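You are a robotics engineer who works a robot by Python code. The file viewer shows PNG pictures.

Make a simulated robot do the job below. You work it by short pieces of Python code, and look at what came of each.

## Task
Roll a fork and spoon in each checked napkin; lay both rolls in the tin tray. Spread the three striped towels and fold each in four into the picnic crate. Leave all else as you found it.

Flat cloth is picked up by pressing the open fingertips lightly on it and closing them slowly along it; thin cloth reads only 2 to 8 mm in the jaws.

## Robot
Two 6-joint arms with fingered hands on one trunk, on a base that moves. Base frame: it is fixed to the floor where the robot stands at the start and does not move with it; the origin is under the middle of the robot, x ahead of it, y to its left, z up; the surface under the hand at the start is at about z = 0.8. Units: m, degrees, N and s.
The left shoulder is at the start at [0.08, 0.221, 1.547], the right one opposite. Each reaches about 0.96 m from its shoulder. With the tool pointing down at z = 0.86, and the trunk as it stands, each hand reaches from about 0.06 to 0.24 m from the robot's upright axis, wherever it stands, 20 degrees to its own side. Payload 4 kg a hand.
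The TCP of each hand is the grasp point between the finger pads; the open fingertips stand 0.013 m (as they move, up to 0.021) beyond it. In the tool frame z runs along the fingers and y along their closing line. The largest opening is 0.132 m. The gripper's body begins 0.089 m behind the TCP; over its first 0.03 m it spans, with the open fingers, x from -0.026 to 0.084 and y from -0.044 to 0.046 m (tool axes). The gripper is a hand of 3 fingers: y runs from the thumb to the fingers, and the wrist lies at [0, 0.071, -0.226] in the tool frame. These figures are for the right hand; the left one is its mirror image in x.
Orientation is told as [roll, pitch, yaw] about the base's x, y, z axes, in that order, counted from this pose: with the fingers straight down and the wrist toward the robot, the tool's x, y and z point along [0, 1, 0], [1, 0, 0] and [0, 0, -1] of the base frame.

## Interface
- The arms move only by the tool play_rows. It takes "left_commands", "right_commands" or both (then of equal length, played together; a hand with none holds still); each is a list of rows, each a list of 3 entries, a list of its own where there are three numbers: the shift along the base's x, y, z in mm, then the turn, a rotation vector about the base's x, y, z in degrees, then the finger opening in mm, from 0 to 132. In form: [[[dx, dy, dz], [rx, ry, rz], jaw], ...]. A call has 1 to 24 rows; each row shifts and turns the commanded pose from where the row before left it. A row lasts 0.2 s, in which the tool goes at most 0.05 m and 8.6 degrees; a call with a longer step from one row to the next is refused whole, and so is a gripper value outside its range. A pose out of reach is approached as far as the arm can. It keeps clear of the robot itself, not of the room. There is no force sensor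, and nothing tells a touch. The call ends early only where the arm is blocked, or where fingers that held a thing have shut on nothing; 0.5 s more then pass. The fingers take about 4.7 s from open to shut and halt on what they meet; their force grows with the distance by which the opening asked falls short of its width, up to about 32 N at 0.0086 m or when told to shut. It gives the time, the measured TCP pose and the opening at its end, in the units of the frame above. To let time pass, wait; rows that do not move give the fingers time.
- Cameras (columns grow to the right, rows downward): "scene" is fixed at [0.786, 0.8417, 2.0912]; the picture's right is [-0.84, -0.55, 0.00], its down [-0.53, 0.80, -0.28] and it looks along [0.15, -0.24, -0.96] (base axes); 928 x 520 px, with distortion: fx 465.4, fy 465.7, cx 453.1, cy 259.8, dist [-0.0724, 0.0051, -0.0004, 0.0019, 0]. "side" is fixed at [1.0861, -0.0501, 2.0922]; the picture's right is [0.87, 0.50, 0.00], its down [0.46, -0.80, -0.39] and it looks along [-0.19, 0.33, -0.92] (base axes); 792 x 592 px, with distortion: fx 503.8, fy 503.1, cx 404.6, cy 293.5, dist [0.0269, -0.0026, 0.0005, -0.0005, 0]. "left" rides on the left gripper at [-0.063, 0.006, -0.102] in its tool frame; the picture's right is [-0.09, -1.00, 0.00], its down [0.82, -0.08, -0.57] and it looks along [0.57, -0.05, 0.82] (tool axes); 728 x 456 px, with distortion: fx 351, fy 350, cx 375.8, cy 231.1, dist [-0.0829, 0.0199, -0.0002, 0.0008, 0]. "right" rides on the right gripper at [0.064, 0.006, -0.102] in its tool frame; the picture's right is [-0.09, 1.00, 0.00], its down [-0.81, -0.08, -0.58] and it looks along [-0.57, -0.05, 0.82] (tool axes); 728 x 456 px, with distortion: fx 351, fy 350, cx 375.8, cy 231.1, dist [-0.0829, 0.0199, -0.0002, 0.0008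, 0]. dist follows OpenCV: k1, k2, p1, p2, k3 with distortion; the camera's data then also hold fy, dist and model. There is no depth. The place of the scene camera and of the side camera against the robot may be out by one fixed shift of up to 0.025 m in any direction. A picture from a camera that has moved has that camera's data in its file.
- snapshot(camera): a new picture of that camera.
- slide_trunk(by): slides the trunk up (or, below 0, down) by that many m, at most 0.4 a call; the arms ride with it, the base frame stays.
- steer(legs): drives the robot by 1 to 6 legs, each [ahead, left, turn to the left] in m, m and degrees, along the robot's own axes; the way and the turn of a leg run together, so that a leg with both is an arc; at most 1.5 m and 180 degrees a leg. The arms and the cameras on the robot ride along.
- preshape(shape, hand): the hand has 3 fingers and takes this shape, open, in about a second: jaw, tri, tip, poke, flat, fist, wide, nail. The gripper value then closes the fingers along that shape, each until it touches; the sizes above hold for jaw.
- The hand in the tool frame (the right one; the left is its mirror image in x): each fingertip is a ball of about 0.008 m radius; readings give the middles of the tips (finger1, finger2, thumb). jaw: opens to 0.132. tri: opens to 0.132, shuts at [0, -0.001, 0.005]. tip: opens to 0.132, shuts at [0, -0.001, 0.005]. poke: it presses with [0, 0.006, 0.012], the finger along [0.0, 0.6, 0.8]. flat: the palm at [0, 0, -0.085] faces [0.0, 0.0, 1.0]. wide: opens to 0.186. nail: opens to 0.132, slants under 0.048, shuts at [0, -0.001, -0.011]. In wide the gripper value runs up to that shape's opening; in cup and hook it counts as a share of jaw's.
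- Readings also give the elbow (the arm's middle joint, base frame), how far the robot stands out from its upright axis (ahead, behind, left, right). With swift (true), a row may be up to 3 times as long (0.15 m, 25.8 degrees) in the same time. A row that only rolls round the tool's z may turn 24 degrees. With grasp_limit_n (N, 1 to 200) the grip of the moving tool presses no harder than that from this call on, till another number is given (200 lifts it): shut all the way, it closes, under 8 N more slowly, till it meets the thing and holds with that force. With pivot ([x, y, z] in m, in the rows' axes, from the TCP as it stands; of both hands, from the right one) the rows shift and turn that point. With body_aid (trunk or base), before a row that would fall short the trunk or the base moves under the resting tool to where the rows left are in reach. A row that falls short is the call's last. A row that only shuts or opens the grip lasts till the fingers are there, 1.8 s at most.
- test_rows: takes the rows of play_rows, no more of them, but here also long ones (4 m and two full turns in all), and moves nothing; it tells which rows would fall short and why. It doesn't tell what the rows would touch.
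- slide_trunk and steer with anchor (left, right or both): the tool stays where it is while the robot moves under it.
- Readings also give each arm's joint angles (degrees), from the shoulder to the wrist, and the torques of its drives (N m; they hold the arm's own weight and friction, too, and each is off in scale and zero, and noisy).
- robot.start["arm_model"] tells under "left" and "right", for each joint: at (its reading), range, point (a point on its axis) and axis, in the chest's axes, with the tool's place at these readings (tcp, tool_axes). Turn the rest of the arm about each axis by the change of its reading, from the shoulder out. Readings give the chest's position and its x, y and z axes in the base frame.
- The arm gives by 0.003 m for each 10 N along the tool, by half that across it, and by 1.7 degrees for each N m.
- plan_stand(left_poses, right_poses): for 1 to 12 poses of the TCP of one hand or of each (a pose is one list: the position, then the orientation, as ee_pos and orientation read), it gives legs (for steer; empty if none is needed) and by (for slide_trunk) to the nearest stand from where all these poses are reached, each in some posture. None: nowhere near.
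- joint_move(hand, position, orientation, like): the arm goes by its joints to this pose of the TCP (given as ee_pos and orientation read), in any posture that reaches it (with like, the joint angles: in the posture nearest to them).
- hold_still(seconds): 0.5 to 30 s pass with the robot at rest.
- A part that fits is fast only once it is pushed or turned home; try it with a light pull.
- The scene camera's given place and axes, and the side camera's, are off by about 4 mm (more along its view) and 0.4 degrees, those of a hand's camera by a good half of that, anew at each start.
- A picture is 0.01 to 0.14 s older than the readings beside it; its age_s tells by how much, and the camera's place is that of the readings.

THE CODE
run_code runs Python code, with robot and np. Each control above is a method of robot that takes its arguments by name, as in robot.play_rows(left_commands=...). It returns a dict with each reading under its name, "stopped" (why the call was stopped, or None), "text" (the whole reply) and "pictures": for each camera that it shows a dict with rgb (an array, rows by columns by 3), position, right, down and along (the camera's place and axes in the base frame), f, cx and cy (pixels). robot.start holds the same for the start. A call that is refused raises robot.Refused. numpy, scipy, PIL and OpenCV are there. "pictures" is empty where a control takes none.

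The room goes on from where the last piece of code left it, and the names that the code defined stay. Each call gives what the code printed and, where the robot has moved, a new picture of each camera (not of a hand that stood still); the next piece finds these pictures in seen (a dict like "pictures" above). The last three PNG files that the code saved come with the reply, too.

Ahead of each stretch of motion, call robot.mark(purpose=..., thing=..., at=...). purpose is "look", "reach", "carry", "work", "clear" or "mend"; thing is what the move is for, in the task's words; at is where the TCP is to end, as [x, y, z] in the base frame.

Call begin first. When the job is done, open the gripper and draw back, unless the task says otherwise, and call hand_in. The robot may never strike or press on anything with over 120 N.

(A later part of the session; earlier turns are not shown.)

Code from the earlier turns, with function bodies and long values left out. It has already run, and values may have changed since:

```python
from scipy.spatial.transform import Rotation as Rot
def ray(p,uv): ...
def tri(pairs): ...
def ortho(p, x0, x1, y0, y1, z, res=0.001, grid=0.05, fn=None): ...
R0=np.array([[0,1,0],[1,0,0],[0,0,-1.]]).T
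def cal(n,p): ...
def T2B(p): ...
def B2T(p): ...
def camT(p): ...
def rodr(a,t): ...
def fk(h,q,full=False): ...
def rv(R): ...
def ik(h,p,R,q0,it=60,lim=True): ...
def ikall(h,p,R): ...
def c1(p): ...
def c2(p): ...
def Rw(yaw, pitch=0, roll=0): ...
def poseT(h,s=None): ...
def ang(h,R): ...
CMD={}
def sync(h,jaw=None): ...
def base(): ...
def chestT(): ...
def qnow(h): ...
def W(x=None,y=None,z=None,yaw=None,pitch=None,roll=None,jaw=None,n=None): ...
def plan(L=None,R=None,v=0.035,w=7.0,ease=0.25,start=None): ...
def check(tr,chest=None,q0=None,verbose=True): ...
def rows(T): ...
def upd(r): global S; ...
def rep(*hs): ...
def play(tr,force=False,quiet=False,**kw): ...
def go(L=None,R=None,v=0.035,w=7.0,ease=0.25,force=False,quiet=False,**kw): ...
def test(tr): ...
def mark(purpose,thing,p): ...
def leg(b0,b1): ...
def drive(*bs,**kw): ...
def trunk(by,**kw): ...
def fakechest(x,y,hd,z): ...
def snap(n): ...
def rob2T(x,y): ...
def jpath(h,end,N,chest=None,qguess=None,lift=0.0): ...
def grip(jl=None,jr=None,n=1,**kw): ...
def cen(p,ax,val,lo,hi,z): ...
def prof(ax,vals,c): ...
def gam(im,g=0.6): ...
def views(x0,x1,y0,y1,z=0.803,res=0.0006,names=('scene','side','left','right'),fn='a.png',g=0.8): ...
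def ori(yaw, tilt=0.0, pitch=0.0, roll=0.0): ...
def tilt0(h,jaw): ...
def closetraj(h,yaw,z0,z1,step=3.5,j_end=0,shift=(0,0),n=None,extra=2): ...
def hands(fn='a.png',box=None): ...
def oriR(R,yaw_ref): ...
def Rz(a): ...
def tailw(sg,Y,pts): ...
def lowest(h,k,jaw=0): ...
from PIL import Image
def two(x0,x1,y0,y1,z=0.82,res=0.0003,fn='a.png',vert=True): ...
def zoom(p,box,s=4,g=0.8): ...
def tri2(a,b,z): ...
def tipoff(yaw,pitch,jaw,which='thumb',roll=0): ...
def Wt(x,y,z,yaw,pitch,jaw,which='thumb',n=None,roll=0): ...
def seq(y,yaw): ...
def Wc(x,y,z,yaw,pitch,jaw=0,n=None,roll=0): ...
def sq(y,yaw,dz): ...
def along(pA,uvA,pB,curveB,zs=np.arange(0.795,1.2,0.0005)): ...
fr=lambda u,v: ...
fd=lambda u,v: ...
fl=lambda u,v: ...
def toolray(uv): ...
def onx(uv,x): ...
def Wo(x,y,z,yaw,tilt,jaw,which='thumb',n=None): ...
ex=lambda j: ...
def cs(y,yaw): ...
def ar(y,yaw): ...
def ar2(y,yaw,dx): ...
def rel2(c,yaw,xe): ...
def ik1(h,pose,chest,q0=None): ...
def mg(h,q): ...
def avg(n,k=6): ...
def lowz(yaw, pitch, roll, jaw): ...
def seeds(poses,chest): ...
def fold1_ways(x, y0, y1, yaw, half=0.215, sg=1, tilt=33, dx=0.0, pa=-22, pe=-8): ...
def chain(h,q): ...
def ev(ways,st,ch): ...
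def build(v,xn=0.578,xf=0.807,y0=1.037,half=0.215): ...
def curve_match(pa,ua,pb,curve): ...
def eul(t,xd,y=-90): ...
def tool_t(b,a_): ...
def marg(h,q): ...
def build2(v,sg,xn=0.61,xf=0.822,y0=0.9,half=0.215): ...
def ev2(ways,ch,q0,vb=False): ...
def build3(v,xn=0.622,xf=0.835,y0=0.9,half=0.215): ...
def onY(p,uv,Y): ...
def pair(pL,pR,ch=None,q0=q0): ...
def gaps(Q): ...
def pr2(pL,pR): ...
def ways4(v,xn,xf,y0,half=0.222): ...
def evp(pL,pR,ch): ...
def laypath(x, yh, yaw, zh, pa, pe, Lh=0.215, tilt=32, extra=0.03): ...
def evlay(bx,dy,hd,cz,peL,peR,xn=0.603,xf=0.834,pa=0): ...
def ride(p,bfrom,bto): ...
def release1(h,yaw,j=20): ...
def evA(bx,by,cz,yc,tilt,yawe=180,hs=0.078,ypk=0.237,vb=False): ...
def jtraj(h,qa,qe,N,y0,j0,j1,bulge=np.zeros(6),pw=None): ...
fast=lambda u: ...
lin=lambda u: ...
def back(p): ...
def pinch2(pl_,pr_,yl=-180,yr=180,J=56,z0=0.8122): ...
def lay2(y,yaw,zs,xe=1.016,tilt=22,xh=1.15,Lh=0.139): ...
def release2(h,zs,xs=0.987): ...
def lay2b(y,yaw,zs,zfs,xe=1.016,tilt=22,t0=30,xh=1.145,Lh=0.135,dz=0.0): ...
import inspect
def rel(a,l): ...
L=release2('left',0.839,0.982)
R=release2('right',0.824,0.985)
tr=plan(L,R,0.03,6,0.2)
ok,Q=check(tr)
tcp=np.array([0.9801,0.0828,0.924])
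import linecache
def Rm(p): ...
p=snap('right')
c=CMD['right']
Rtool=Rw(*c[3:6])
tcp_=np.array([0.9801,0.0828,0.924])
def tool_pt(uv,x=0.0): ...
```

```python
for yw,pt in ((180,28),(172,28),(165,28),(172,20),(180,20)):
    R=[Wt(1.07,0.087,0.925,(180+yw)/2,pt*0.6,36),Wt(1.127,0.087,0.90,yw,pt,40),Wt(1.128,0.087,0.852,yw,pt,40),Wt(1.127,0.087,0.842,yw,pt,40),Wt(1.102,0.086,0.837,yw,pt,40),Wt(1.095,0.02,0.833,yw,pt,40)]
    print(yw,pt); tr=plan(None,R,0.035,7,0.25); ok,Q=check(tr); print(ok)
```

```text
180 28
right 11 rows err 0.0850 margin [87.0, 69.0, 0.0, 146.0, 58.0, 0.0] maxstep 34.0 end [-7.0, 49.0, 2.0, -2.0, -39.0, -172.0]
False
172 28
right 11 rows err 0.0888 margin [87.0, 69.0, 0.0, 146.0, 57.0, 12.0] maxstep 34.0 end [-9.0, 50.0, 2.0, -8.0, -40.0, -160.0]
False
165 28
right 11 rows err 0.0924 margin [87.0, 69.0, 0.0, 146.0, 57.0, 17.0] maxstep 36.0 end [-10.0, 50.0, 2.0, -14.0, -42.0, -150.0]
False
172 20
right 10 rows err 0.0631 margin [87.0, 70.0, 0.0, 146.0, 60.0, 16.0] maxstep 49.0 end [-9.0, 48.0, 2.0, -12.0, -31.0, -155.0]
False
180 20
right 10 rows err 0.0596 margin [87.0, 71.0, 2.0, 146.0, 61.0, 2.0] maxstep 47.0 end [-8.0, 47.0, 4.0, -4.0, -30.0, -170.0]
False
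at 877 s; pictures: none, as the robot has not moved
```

```python
cp,cR=chestT()
for dz,yw,pt in ((0.14,172,27),(0.16,172,27),(0.16,166,27),(0.18,172,27)):
    print('---',dz,yw,pt)
    R=[Wt(1.05,0.087,0.99,(180+yw)/2,pt*0.45,34),Wt(1.124,0.087,0.90+dz,yw,pt,40)]
    L=[W(0.95,0.235,1.0,-178,-2,0,45),W(0.88,0.29,0.95+dz,-172,-4,0,70)]
    tr=plan(L,R,0.035,7,0.25); ok,Q=check(tr)
    st={h:tr[h][-1]-np.array([0,0,dz,0,0,0,0]) for h in tr}
    R2=[Wt(1.128,0.087,0.852,yw,pt,40),Wt(1.127,0.087,0.842,yw,pt,40),Wt(1.102,0.086,0.837,yw,pt,40),Wt(1.095,0.02,0.833,yw,pt,40),Wt(1.09,0.015,0.92,yw,pt-8,40)]
    t2=plan(None,R2,0.025,7,0.25,start=st); ok2,Q2=check(t2,chest=(cp-np.array([0,0,dz]),cR),q0={h:Q[h][-1] for h in Q}); print(ok,ok2)
```

```text
--- 0.14 172 27
left 7 rows err 0.0001 margin [83.0, 56.0, 23.0, 142.0, 40.0, 20.0] maxstep 8.0 end [-21.0, -10.0, 124.0, -20.0, -75.0, -152.0]
right 7 rows err 0.0001 margin [87.0, 71.0, 31.0, 146.0, 39.0, 13.0] maxstep 13.0 end [-14.0, 50.0, 33.0, -8.0, -72.0, -158.0]
arm gap (axes) 0.129
right 11 rows err 0.1723 margin [92.0, 63.0, 3.0, 154.0, 33.0, 0.0] maxstep 326.0 end [-9.0, 32.0, 70.0, -8.0, -82.0, 172.0]
True False
--- 0.16 172 27
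left 8 rows err 0.0001 margin [83.0, 57.0, 20.0, 142.0, 37.0, 19.0] maxstep 8.0 end [-21.0, -9.0, 127.0, -20.0, -78.0, -153.0]
right 8 rows err 0.0001 margin [87.0, 71.0, 37.0, 146.0, 37.0, 13.0] maxstep 10.0 end [-14.0, 48.0, 39.0, -8.0, -77.0, -158.0]
arm gap (axes) 0.129
right 11 rows err 0.0069 margin [92.0, 69.0, 16.0, 155.0, 30.0, 7.0] maxstep 14.0 end [-9.0, 31.0, 74.0, -8.0, -85.0, -165.0]
True False
--- 0.16 166 27
left 8 rows err 0.0001 margin [83.0, 57.0, 20.0, 142.0, 37.0, 19.0] maxstep 8.0 end [-21.0, -9.0, 127.0, -20.0, -78.0, -153.0]
right 8 rows err 0.0001 margin [87.0, 71.0, 34.0, 146.0, 36.0, 17.0] maxstep 11.0 end [-15.0, 50.0, 36.0, -12.0, -77.0, -152.0]
arm gap (axes) 0.129
right 11 rows err 0.3853 margin [86.0, 65.0, 7.0, 138.0, 14.0, 0.0] maxstep 320.0 end [-10.0, 33.0, 70.0, -12.0, -85.0, 172.0]
True False
--- 0.18 172 27
left 9 rows err 0.0001 margin [83.0, 58.0, 18.0, 142.0, 33.0, 17.0] maxstep 7.0 end [-21.0, -8.0, 129.0, -20.0, -82.0, -155.0]
right 9 rows err 0.0001 margin [87.0, 71.0, 42.0, 146.0, 34.0, 13.0] maxstep 9.0 end [-14.0, 48.0, 44.0, -8.0, -81.0, -159.0]
arm gap (axes) 0.129
right 11 rows err 0.0001 margin [92.0, 70.0, 20.0, 155.0, 27.0, 6.0] maxstep 17.0 end [-9.0, 31.0, 77.0, -8.0, -88.0, -166.0]
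True True
at 877 s; pictures: none, as the robot has not moved
```

```python
dz=0.21; yw=170; pt=27
cp,cR=chestT()
# check the anchored descent and the rest first
q={h:qnow(h) for h in CMD}; good=True
for d in np.linspace(0.03,dz,7):
    o,Q=check({h:np.array([CMD[h],CMD[h]]) for h in CMD},chest=(cp-np.array([0,0,d]),cR),q0=q,verbose=bool(d>dz-1e-6)); q={h:Q[h][-1] for h in Q}; good&=o
R=[Wt(1.08,0.087,0.925,174,pt*0.6,36),Wt(1.126,0.087,0.895,yw,pt,40),Wt(1.129,0.087,0.86,yw,pt,40),Wt(1.128,0.087,0.846,yw,pt,40,n=1)]
L=[W(0.94,0.25,0.945,-177,-3,0,45),W(0.90,0.28,0.955,-173,-5,0,62),W(0.88,0.295,0.96,-171,-6,0,70),W(0.875,0.30,0.96,-170,-6,0,72)]
tr=plan(L,R,0.03,7,0.25); ok,Q=check(tr,chest=(cp-np.array([0,0,dz]),cR),q0=q); print(good,ok)
if good and ok:
    mark('reach','yellow striped towel',tuple(tr['right'][-1][:3]))
    r=trunk(-dz,anchor='both'); print(r['stopped']); rep()
    tr=plan(L,R,0.03,7,0.25); ok,Q=check(tr)
    if ok:
        play(tr,quiet=True); rep()
        Image.fromarray(np.asarray(zoom(snap('right'),(170,60,480,330),4,0.8))).save('b.png')
        two(1.0,1.22,0.0,0.2,0.845,0.0003,'a.png',False)
```

```text
left 1 rows err 0.0000 margin [83.0, 77.0, 38.0, 148.0, 34.0, 13.0] maxstep 0.0 end [-24.0, 11.0, 109.0, -16.0, -81.0, -159.0]
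right 1 rows err 0.0000 margin [87.0, 75.0, 36.0, 151.0, 34.0, 9.0] maxstep 0.0 end [-20.0, 9.0, 111.0, -13.0, -81.0, -163.0]
arm gap (axes) 0.129
left 8 rows err 0.0001 margin [83.0, 59.0, 12.0, 143.0, 28.0, 13.0] maxstep 5.0 end [-20.0, -7.0, 135.0, -21.0, -87.0, -156.0]
right 8 rows err 0.0001 margin [87.0, 74.0, 33.0, 151.0, 24.0, 9.0] maxstep 21.0 end [-14.0, 50.0, 35.0, -10.0, -75.0, -156.0]
arm gap (axes) 0.129
True True
Traceback (most recent call last):
  File "code308", line 12, in <module>
    r=trunk(-dz,anchor='both'); print(r['stopped']); rep()
  File "code9", line 113, in trunk
    for h in CMD: sync(h)
                  ~~~~^^^
  File "code9", line 16, in sync
    p,R=poseT(h);a=ang(h,R);YAW[h]=a[0]
        ~~~~~^^^
  File "code9", line 9, in poseT
    return B2T(s[h+'_ee_pos']),RT.T@Rtool(s[h+'_orientation'])
                                    ~~~~~^^^^^^^^^^^^^^^^^^^^^
TypeError: 'numpy.ndarray' object is not callable
at 881 s; pictures: scene, side
```

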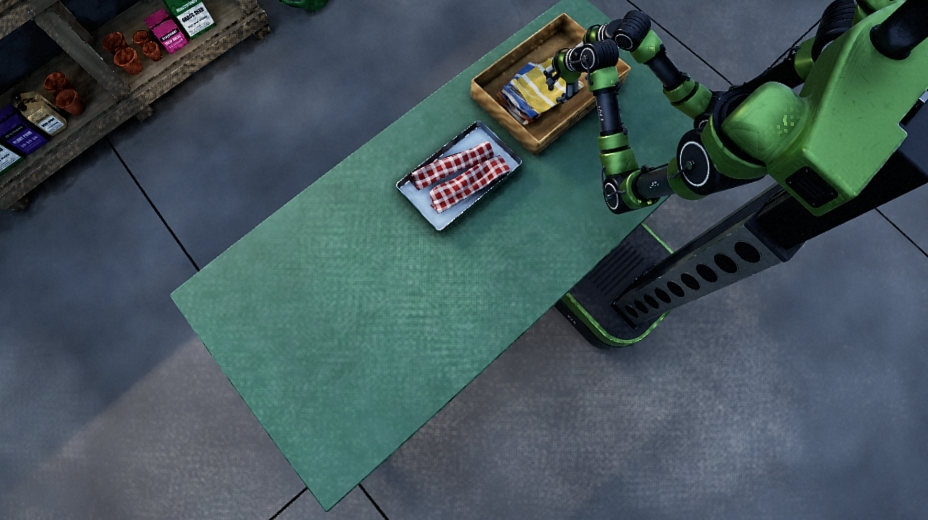

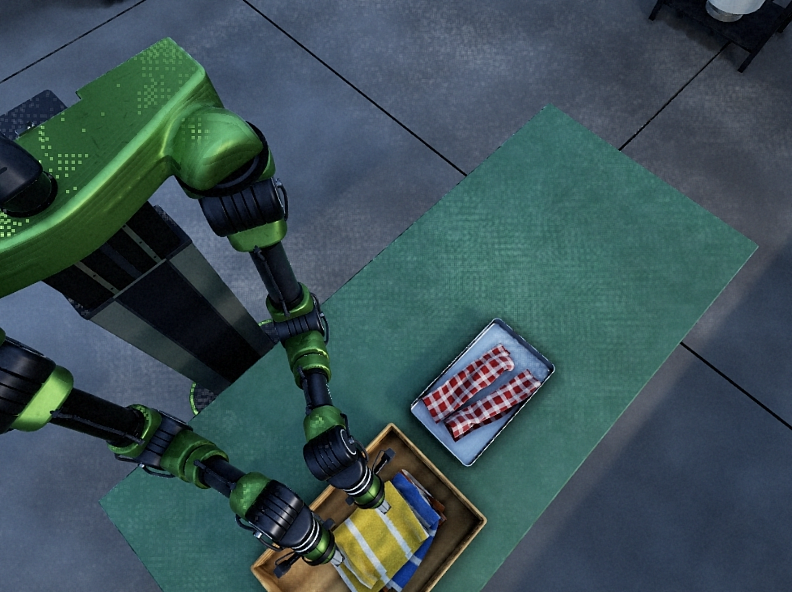

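```python
import re
keys=sorted([k for k in list(linecache.cache) if re.fullmatch(r'code\d+',k)],key=lambda k:int(k[4:]))
defs={}
for k in keys:
    for i,l in enumerate(linecache.getlines(k)):
        m=re.match(r'def (\w+)',l)
        if m: defs[m.group(1)]=(k,i)
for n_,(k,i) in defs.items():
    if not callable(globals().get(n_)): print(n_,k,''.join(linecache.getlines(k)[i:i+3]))
```

```text
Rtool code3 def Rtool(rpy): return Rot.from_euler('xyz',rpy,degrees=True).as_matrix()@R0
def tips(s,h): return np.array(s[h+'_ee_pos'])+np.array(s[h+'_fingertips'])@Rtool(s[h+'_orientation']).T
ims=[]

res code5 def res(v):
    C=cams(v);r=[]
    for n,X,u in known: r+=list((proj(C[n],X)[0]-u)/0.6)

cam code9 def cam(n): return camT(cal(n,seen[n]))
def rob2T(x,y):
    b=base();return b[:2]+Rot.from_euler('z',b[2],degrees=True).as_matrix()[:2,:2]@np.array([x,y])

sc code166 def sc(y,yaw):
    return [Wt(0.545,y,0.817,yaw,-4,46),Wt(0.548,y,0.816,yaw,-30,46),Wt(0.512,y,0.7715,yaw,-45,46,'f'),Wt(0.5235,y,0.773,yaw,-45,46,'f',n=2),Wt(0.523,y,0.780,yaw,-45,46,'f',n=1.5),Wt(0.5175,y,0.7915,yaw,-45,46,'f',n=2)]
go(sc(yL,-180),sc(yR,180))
at 881 s; pictures: none, as the robot has not moved
```

```python
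def Rtool(rpy): return Rot.from_euler('xyz',rpy,degrees=True).as_matrix()@R0
for h in CMD: sync(h)
rep(); print(CMD)
tr=plan(L,R,0.03,7,0.25); ok,Q=check(tr)
if ok:
    play(tr,quiet=True); rep()
    Image.fromarray(np.asarray(zoom(snap('right'),(170,60,480,330),4,0.8))).save('b.png')
    two(1.0,1.22,0.0,0.2,0.845,0.0003,'a.png',False)
```

```text
left T [0.9799, 0.2114, 0.927] [-179.9, -2.2, 0.0] err mm [0.0, 0.0, 0.0] grip 0.025 tips [[-0.0119, 0.0205, 0.0047], [0.0123, 0.0203, 0.0054], [0.0004, -0.0221, 0.004]] q [-25.0, 10.0, 110.0, -17.0, -82.0, -158.0] tau [1.45, 11.85, 0.58, 6.82, -0.07, 0.66, 0.08]
right T [0.9805, 0.0837, 0.9248] [180.0, -2.1, 0.3] err mm [0.0, 0.0, 0.0] grip 0.025 tips [[0.0121, 0.0211, 0.006], [-0.0117, 0.0218, 0.0057], [0.0004, -0.0221, 0.0041]] q [-20.0, 8.0, 112.0, -13.0, -80.0, -163.0] tau [-1.8, 3.46, 1.74, 9.27, -0.08, 0.47, -0.45]
base [0.438, 0.1728, -0.5] chest z 1.371 t 880.9
{'left': array([ 9.79870598e-01,  2.11412892e-01,  9.27000000e-01, -1.79899926e+02,
       -2.19999665e+00,  3.84161054e-03,  2.60000000e+01]), 'right': array([ 9.80538753e-01,  8.37353155e-02,  9.24800000e-01,  1.80011000e+02,
       -2.09997120e+00,  3.00201614e-01,  2.60000000e+01])}
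left 8 rows err 0.0001 margin [83.0, 59.0, 12.0, 143.0, 28.0, 13.0] maxstep 5.0 end [-20.0, -7.0, 135.0, -21.0, -87.0, -156.0]
right 8 rows err 0.0001 margin [87.0, 73.0, 32.0, 151.0, 24.0, 9.0] maxstep 21.0 end [-14.0, 51.0, 34.0, -10.0, -74.0, -156.0]
arm gap (axes) 0.128
left T [0.8752, 0.3002, 0.9582] [-169.9, -5.9, 0.0] err mm [0.2, 0.2, -1.8] grip 0.0714 tips [[-0.0117, 0.0427, 0.0063], [0.0124, 0.0429, 0.0055], [-0.0002, -0.0438, 0.0051]] q [-21.0, -8.0, 136.0, -22.0, -87.0, -155.0] tau [1.37, 5.24, -0.14, 5.2, -0.13, 0.77, 0.11]
right T [1.1049, 0.0915, 0.8616] [170.1, 26.8, -0.4] err mm [-0.4, -0.4, -0.5] grip 0.0386 tips [[0.0118, 0.0275, 0.0065], [-0.0127, 0.0282, 0.0067], [-0.0005, -0.0287, 0.0042]] q [-14.0, 48.0, 39.0, -10.0, -77.0, -156.0] tau [-0.4, 12.96, 0.95, 9.65, 0.07, 0.1, -0.51]
base [0.438, 0.1728, -0.5] chest z 1.3711 t 883.7
at 884 s; pictures: scene, right, left, side, b.png, a.png
```

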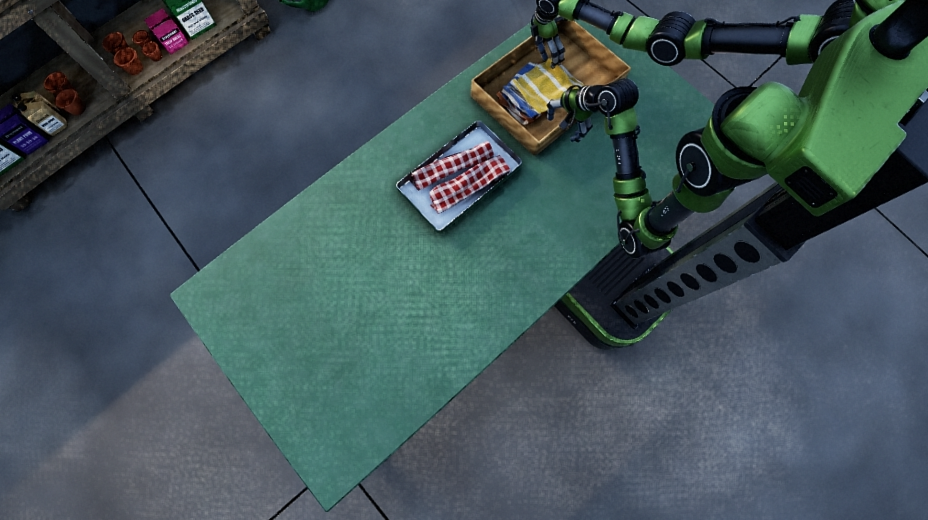

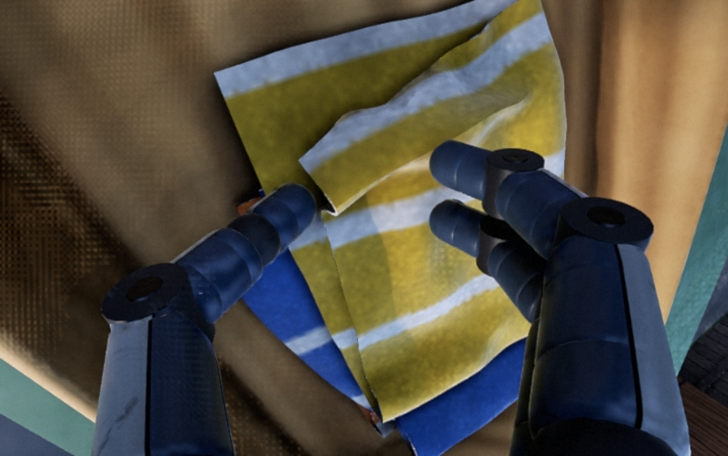

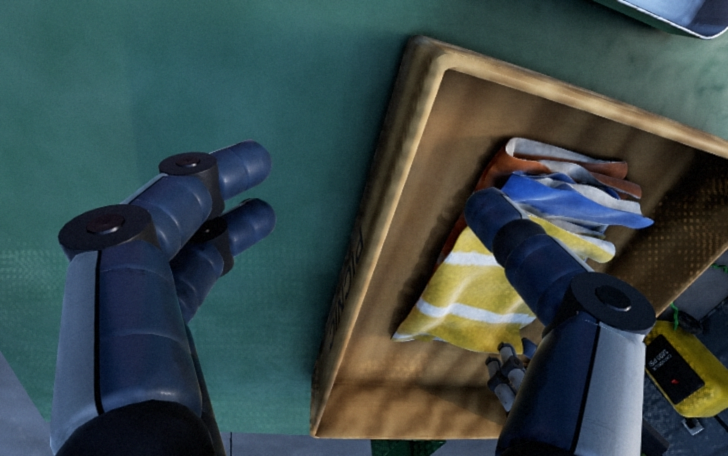

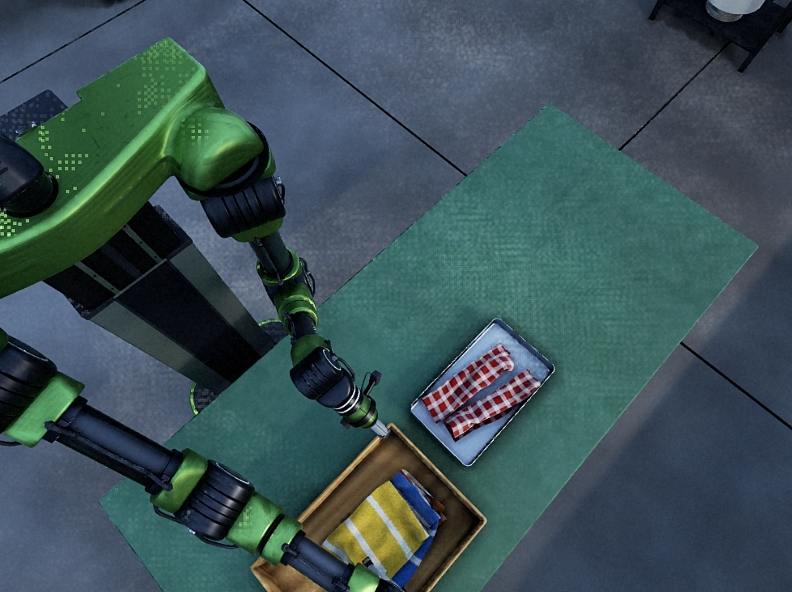

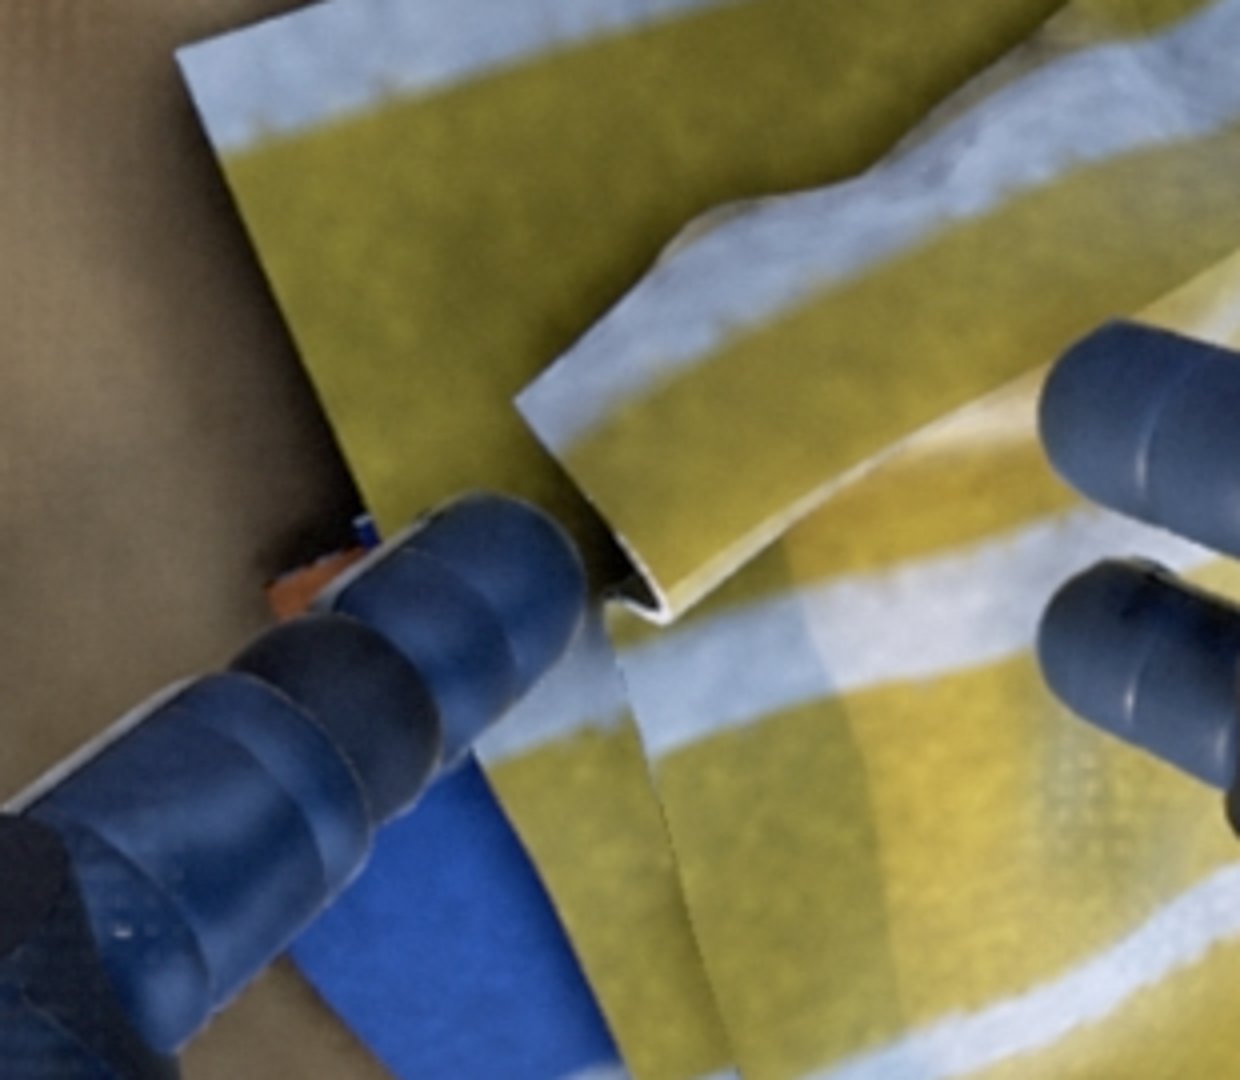

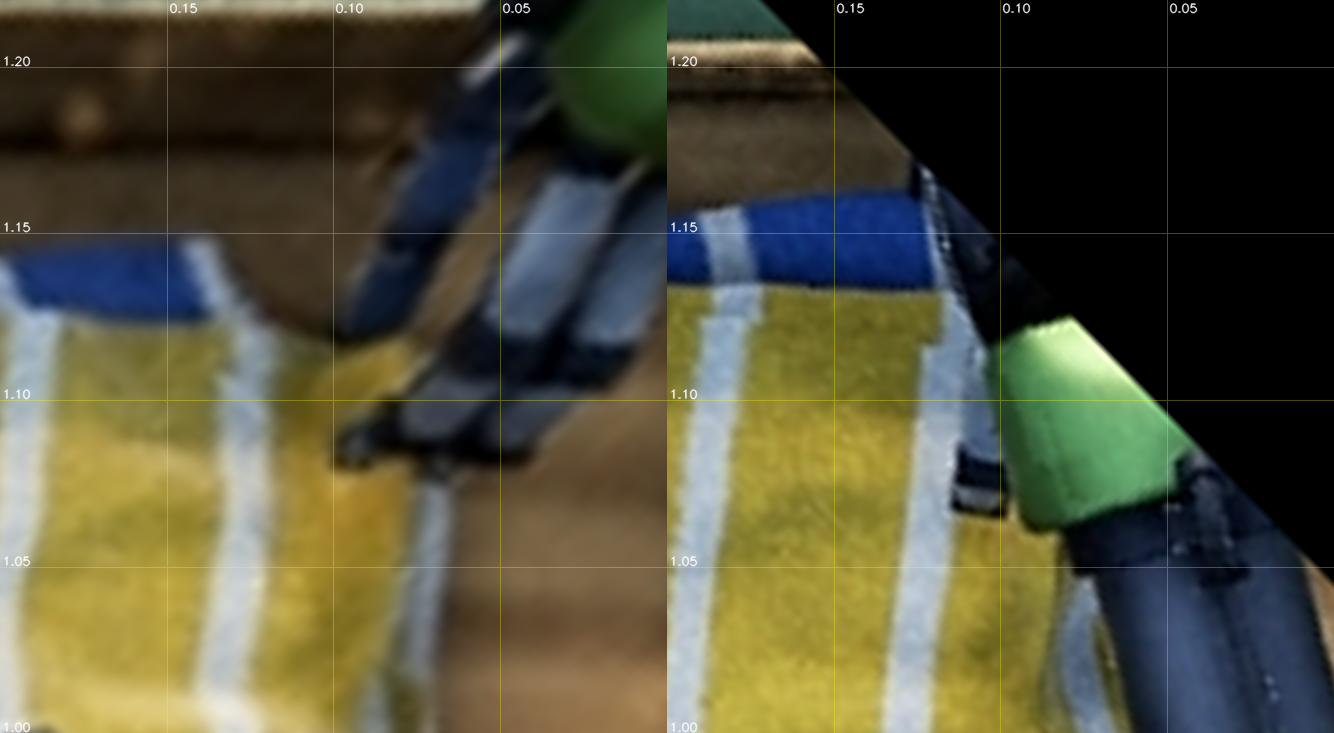

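```python
p2=snap('right')
for nm,u1,u2 in (('apex',(139.2,166.7),(336.3,214.5)),('shoulder',(145.8,133.3),(299.3,160)),('stripe2 top ply',(175.8,175.8),(324.5,223.8)),('L2 corner',(126.7,61.7),(214.5,73)),('L2 stripe',(158.3,186.3),(291.3,251.3))):
    X,e=tri([(p,u1),(p2,u2)]); print(nm,X.round(4),np.round(e,4))
print('thumb',CMD['right'][:3]+tipoff(170,27,40,'thumb',0))
```

```text
apex [1.1165 0.0874 0.8555] [0.0008 0.0008]
shoulder [1.1182 0.0732 0.8355] [0.0009 0.0009]
stripe2 top ply [1.1178 0.1064 0.8267] [0.0004 0.0004]
L2 corner [1.1312 0.0373 0.8084] [0.0002 0.0002]
L2 stripe [1.1359 0.1137 0.8237] [0.0009 0.0009]
thumb [1.128 0.087 0.846]
at 884 s; pictures: none, as the robot has not moved
```

```python
mark('work','yellow striped towel',(1.075,0.02,0.85))
R=[Wt(1.126,0.0865,0.8385,yw,pt,40,n=1.5),Wt(1.103,0.086,0.8365,yw,pt,40,n=3),Wt(1.101,0.07,0.8345,yw,pt,40,n=1.5),Wt(1.099,0.045,0.831,yw,pt,40,n=2),Wt(1.099,0.012,0.829,yw,pt,40,n=2.5)]
tr=plan(None,R,0.02,7,0.15); ok,Q=check(tr)
if ok:
    play(tr,quiet=True); rep()
    Image.fromarray(np.asarray(zoom(snap('right'),(120,60,600,456),2.5,0.8))).save('b.png')
    two(0.95,1.22,-0.02,0.22,0.83,0.0003,'a.png',False)
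```

```text
right 12 rows err 0.0001 margin [92.0, 73.0, 32.0, 154.0, 34.0, 9.0] maxstep 5.0 end [-8.0, 39.0, 53.0, -8.0, -81.0, -163.0]
left T [0.8752, 0.2998, 0.9582] [-169.9, -5.9, 0.0] err mm [0.2, -0.2, -1.8] grip 0.0714 tips [[-0.0117, 0.0427, 0.0063], [0.0124, 0.0429, 0.0055], [-0.0002, -0.0438, 0.0051]] q [-21.0, -8.0, 136.0, -22.0, -87.0, -155.0] tau [1.62, 5.63, -0.4, 5.53, -0.11, 0.6, 0.13]
right T [1.0755, 0.0159, 0.8449] [170.0, 26.9, -0.2] err mm [-0.7, -1.0, -0.2] grip 0.0386 tips [[0.0118, 0.0275, 0.0065], [-0.0127, 0.0282, 0.0067], [-0.0005, -0.0287, 0.0042]] q [-8.0, 38.0, 56.0, -8.0, -82.0, -164.0] tau [0.2, 11.82, 0.72, 10.15, -0.14, 0.27, -0.3]
base [0.438, 0.1728, -0.5] chest z 1.3711 t 886.6
Traceback (most recent call last):
  File "code312", line 6, in <module>
    Image.fromarray(np.asarray(zoom(snap('right'),(120,60,600,456),2.5,0.8))).save('b.png')
                               ~~~~^^^^^^^^^^^^^^^^^^^^^^^^^^^^^^^^^^^^^^^^
  File "code80", line 8, in zoom
    im=Image.fromarray(p['rgb'][box[1]:box[3],box[0]:box[2]]).resize(((box[2]-box[0])*s,(box[3]-box[1])*s),Image.BICUBIC)
TypeError: 'float' object cannot be interpreted as an integer
at 887 s; pictures: scene, right, side
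```

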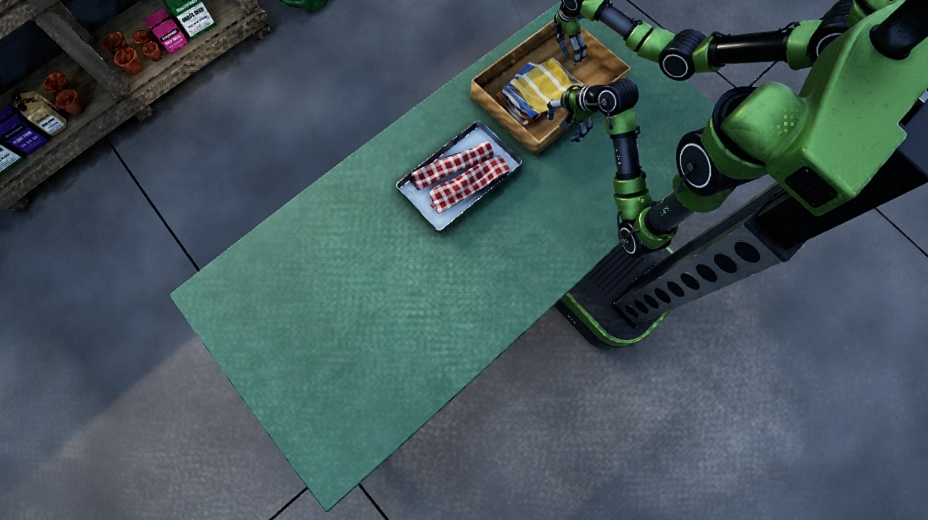

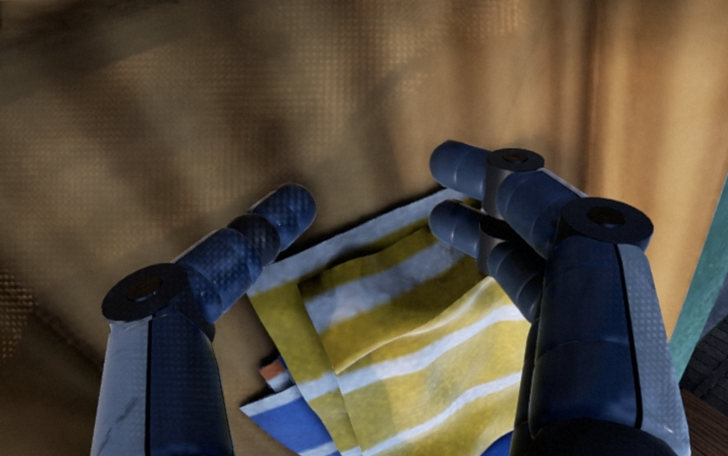

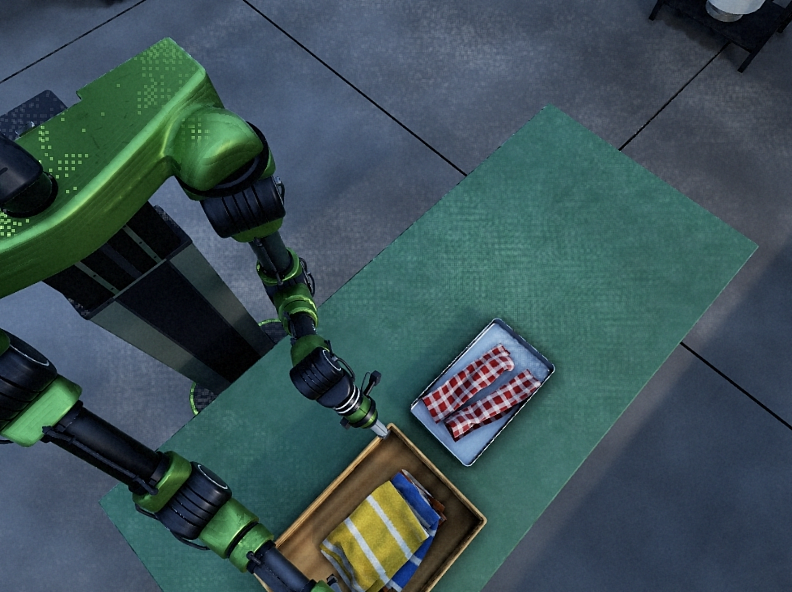

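```python
mark('clear','yellow striped towel',(0.88,0.03,1.16))
R=[W(1.068,0.016,0.895,170,22,0,46),W(1.01,0.022,0.945,170,9,0,60),W(0.88,0.03,0.96,170,-6,0,72)]
tr=plan(None,R,0.035,7,0.25); ok,Q=check(tr)
if ok:
    play(tr,quiet=True)
    r=trunk(0.2); print(r['stopped']); rep()
    views(0.88,1.24,-0.1,0.38,0.83,0.0006,fn='v.png')
    two(0.86,1.16,0.37,0.78,0.82,0.00045,'a.png',False)
```

```text
right 9 rows err 0.0001 margin [87.0, 60.0, 13.0, 144.0, 22.0, 8.0] maxstep 14.0 end [-20.0, -6.0, 134.0, -20.0, -86.0, -157.0]
None
left T [0.8748, 0.2998, 1.1569] [-169.9, -5.9, 0.1] err mm [0.0, 0.0, 0.0] grip 0.0714 tips [[-0.0117, 0.0427, 0.0063], [0.0124, 0.0429, 0.0055], [-0.0002, -0.0438, 0.0051]] q [-21.0, -7.0, 136.0, -21.0, -87.0, -155.0] tau [1.45, 5.58, -0.43, 6.19, -0.06, 0.57, 0.17]
right T [0.8782, 0.0282, 1.1592] [169.8, -5.6, -0.4] err mm [0.0, 0.0, 0.0] grip 0.0718 tips [[0.0127, 0.044, 0.0058], [-0.0119, 0.0442, 0.0067], [0.0001, -0.0436, 0.0039]] q [-20.0, -6.0, 135.0, -20.0, -87.0, -157.0] tau [0.21, 0.83, 1.06, 9.54, -0.1, 0.45, -0.44]
base [0.438, 0.1728, -0.5] chest z 1.57 t 891.7
at 892 s; pictures: scene, right, left, side, v.png, a.png
```

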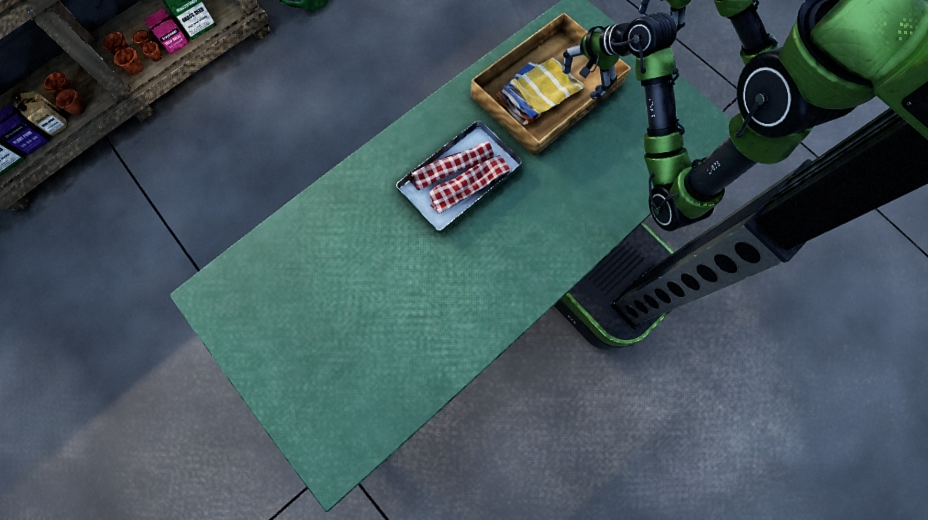

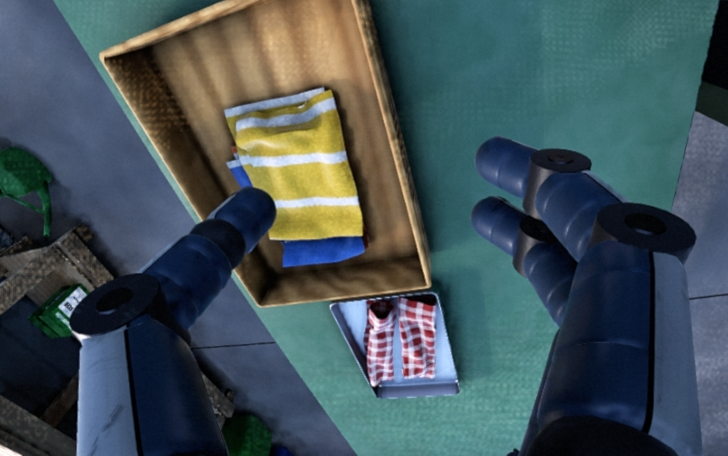

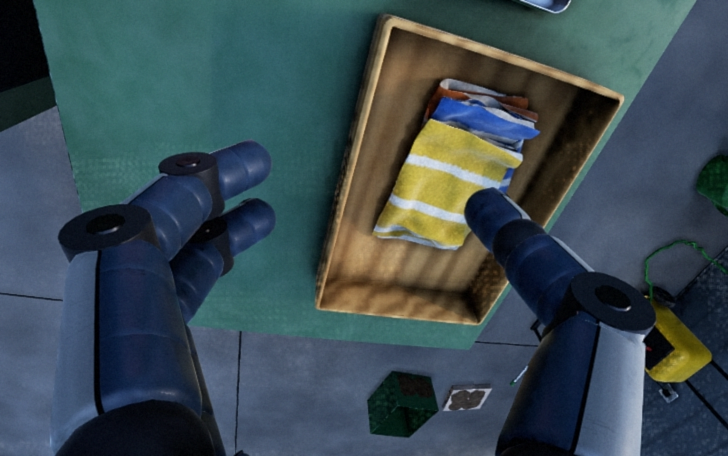

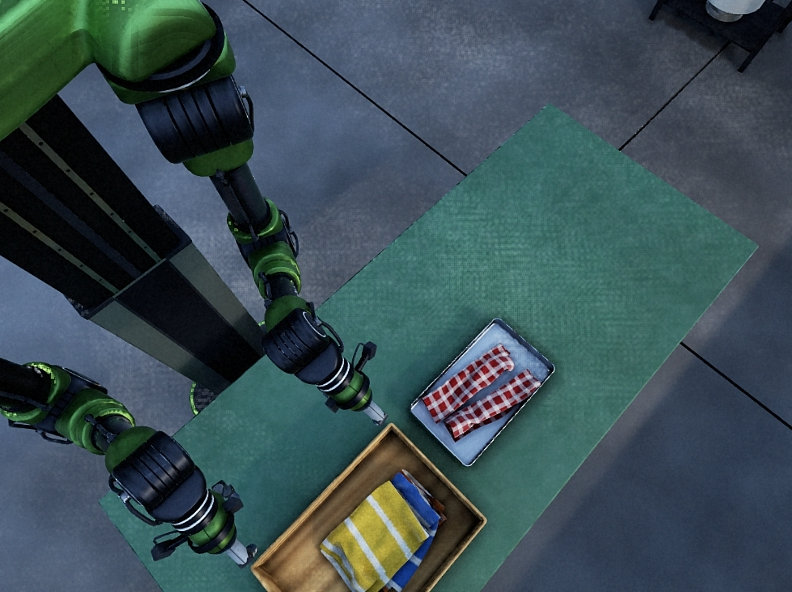

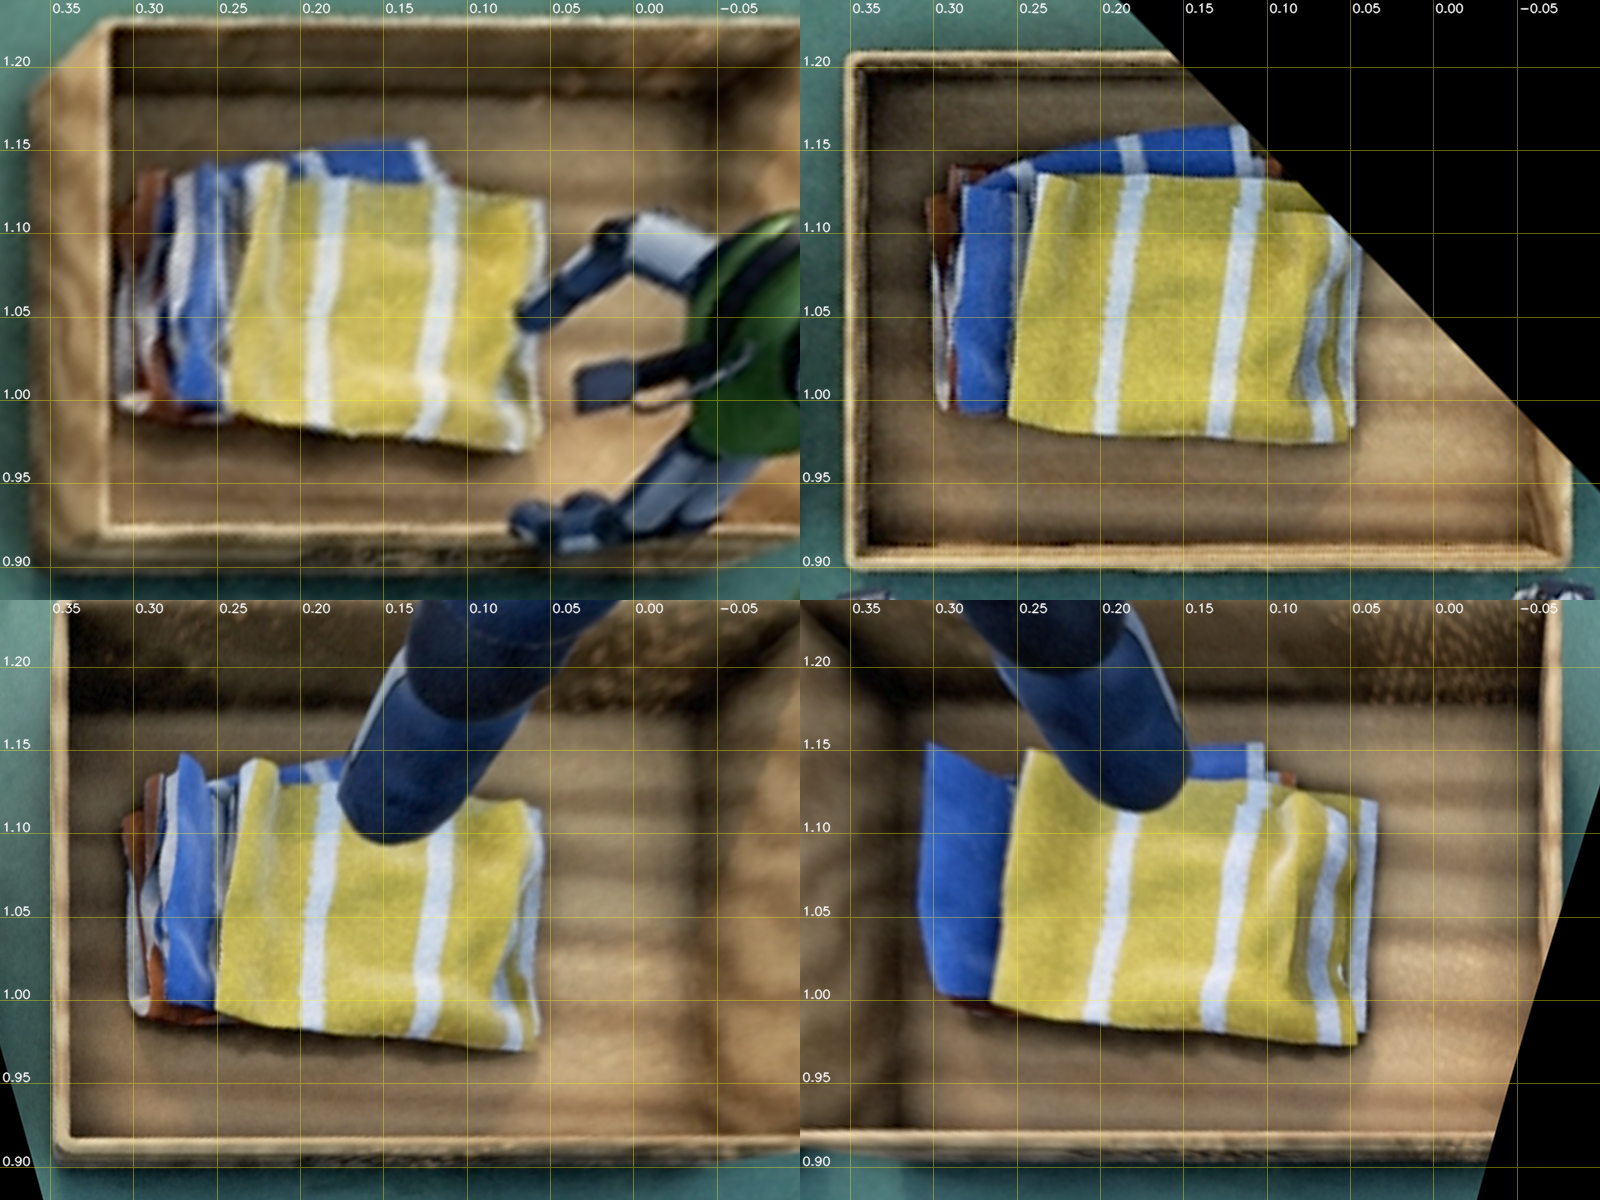

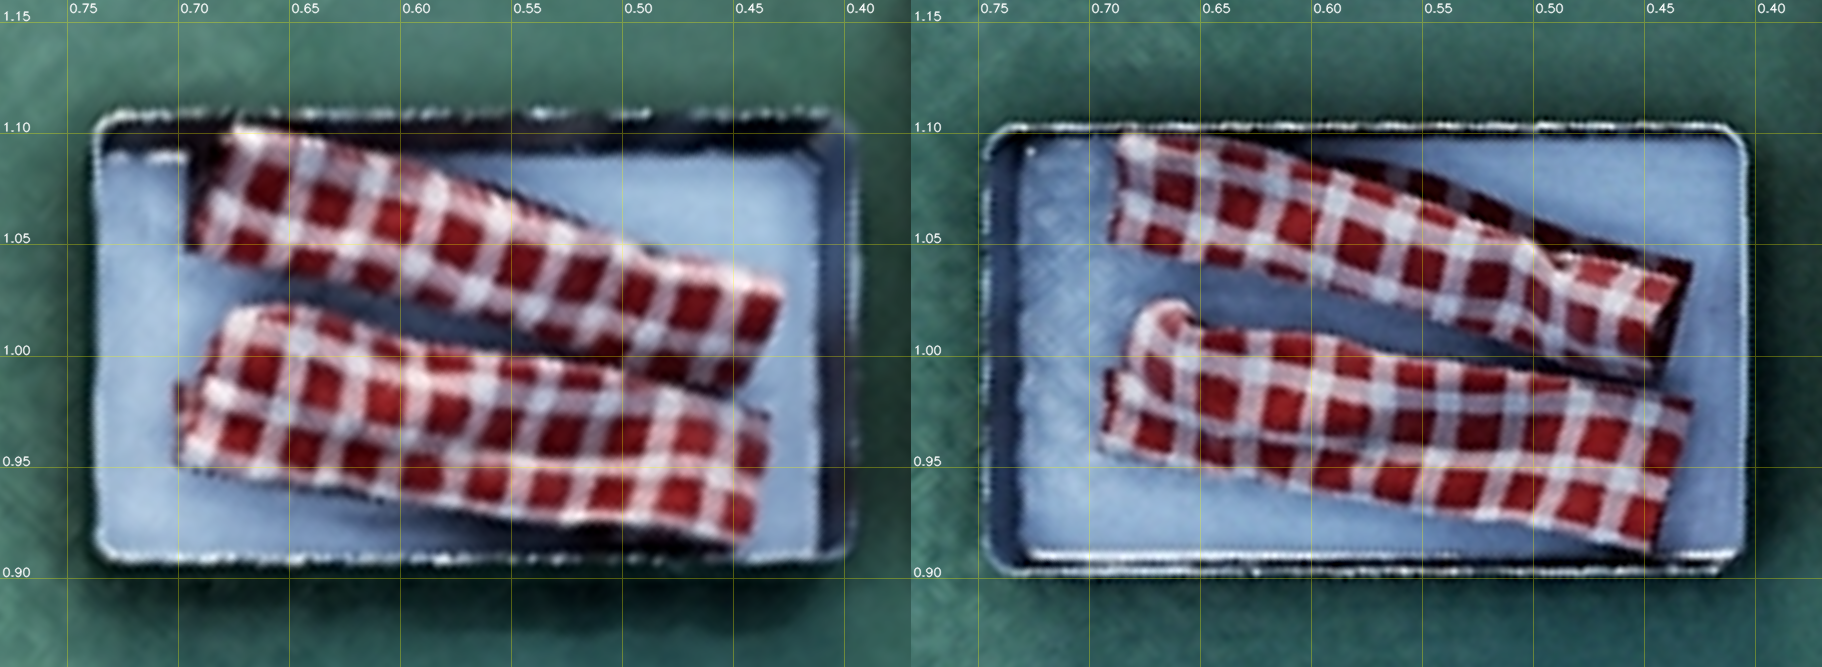

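```python
s0=robot.start['pictures']
n1=robot.snapshot(camera='scene')['pictures']['scene']['rgb']; n2=robot.snapshot(camera='side')['pictures']['side']['rgb']
Image.fromarray(np.vstack([s0['scene']['rgb'],n1])).save('a.png')
Image.fromarray(np.hstack([s0['side']['rgb'],n2])).save('b.png')
```

```text
at 892 s; pictures: a.png, b.png
```

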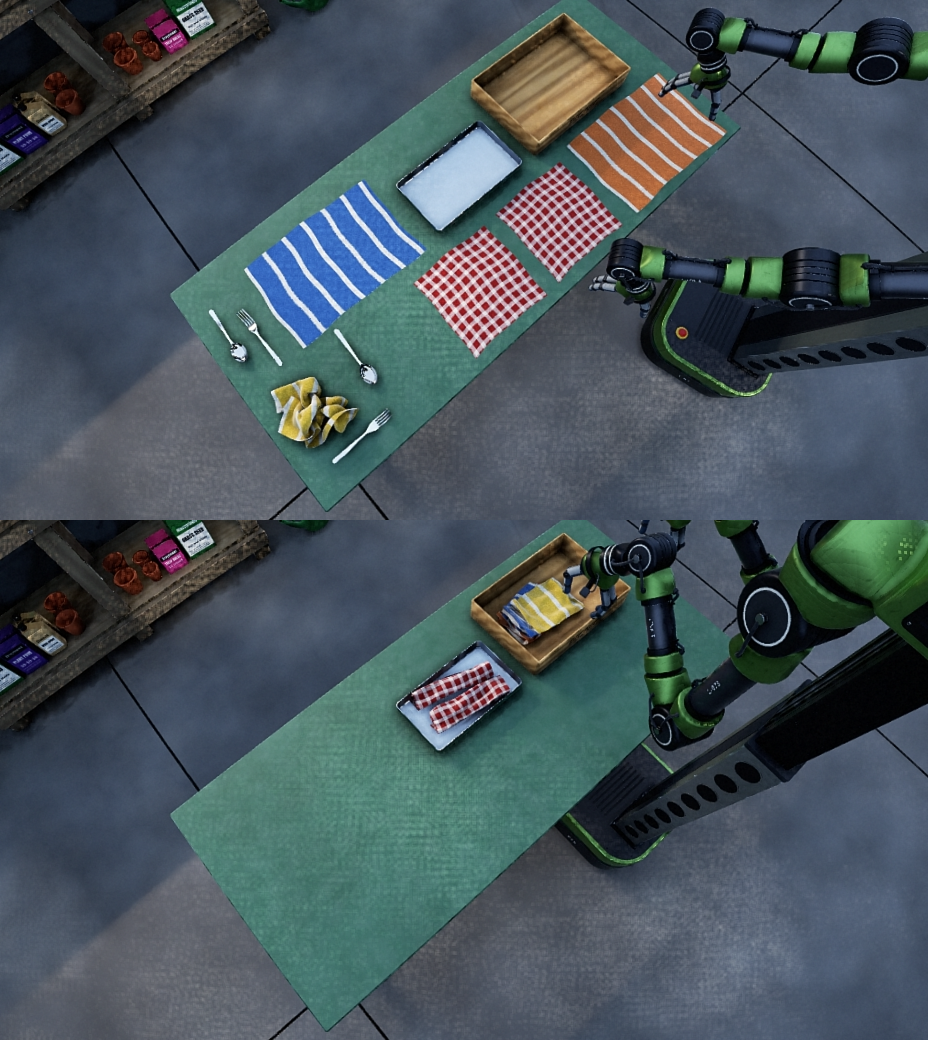

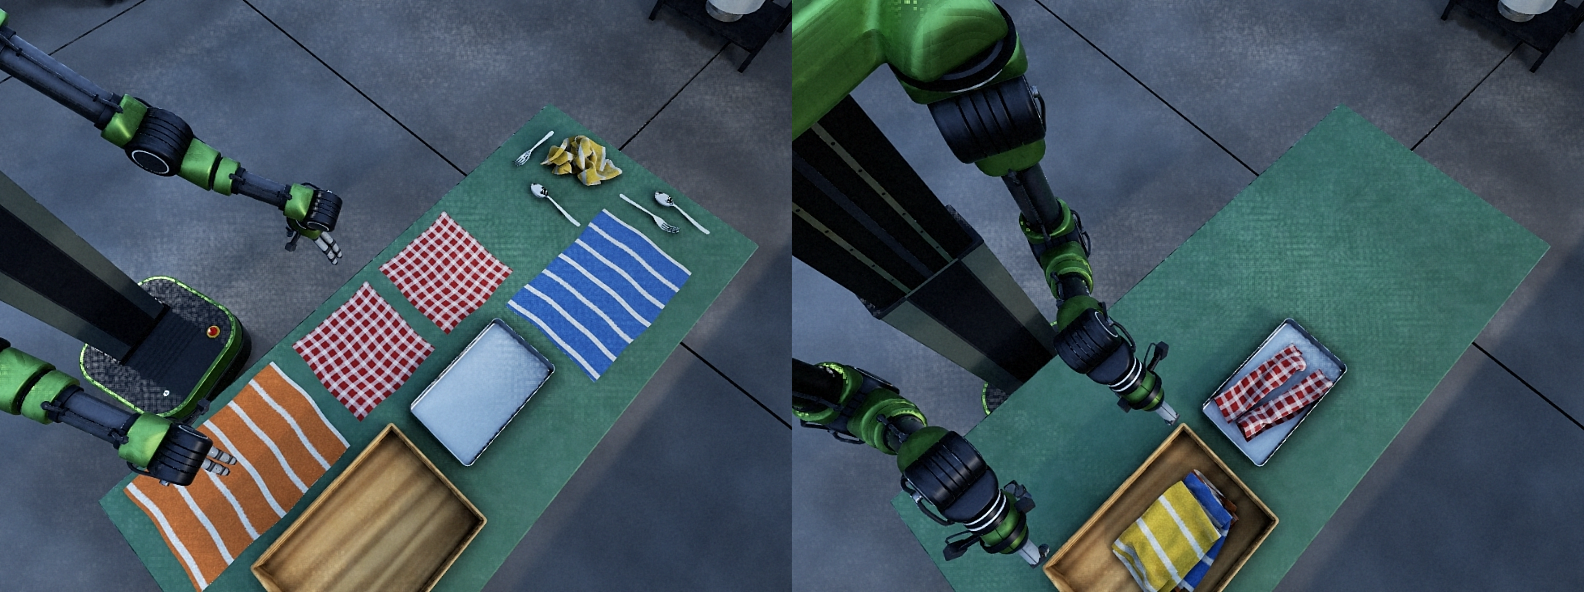

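Request:
hand_in()

```text
Handed in.
```

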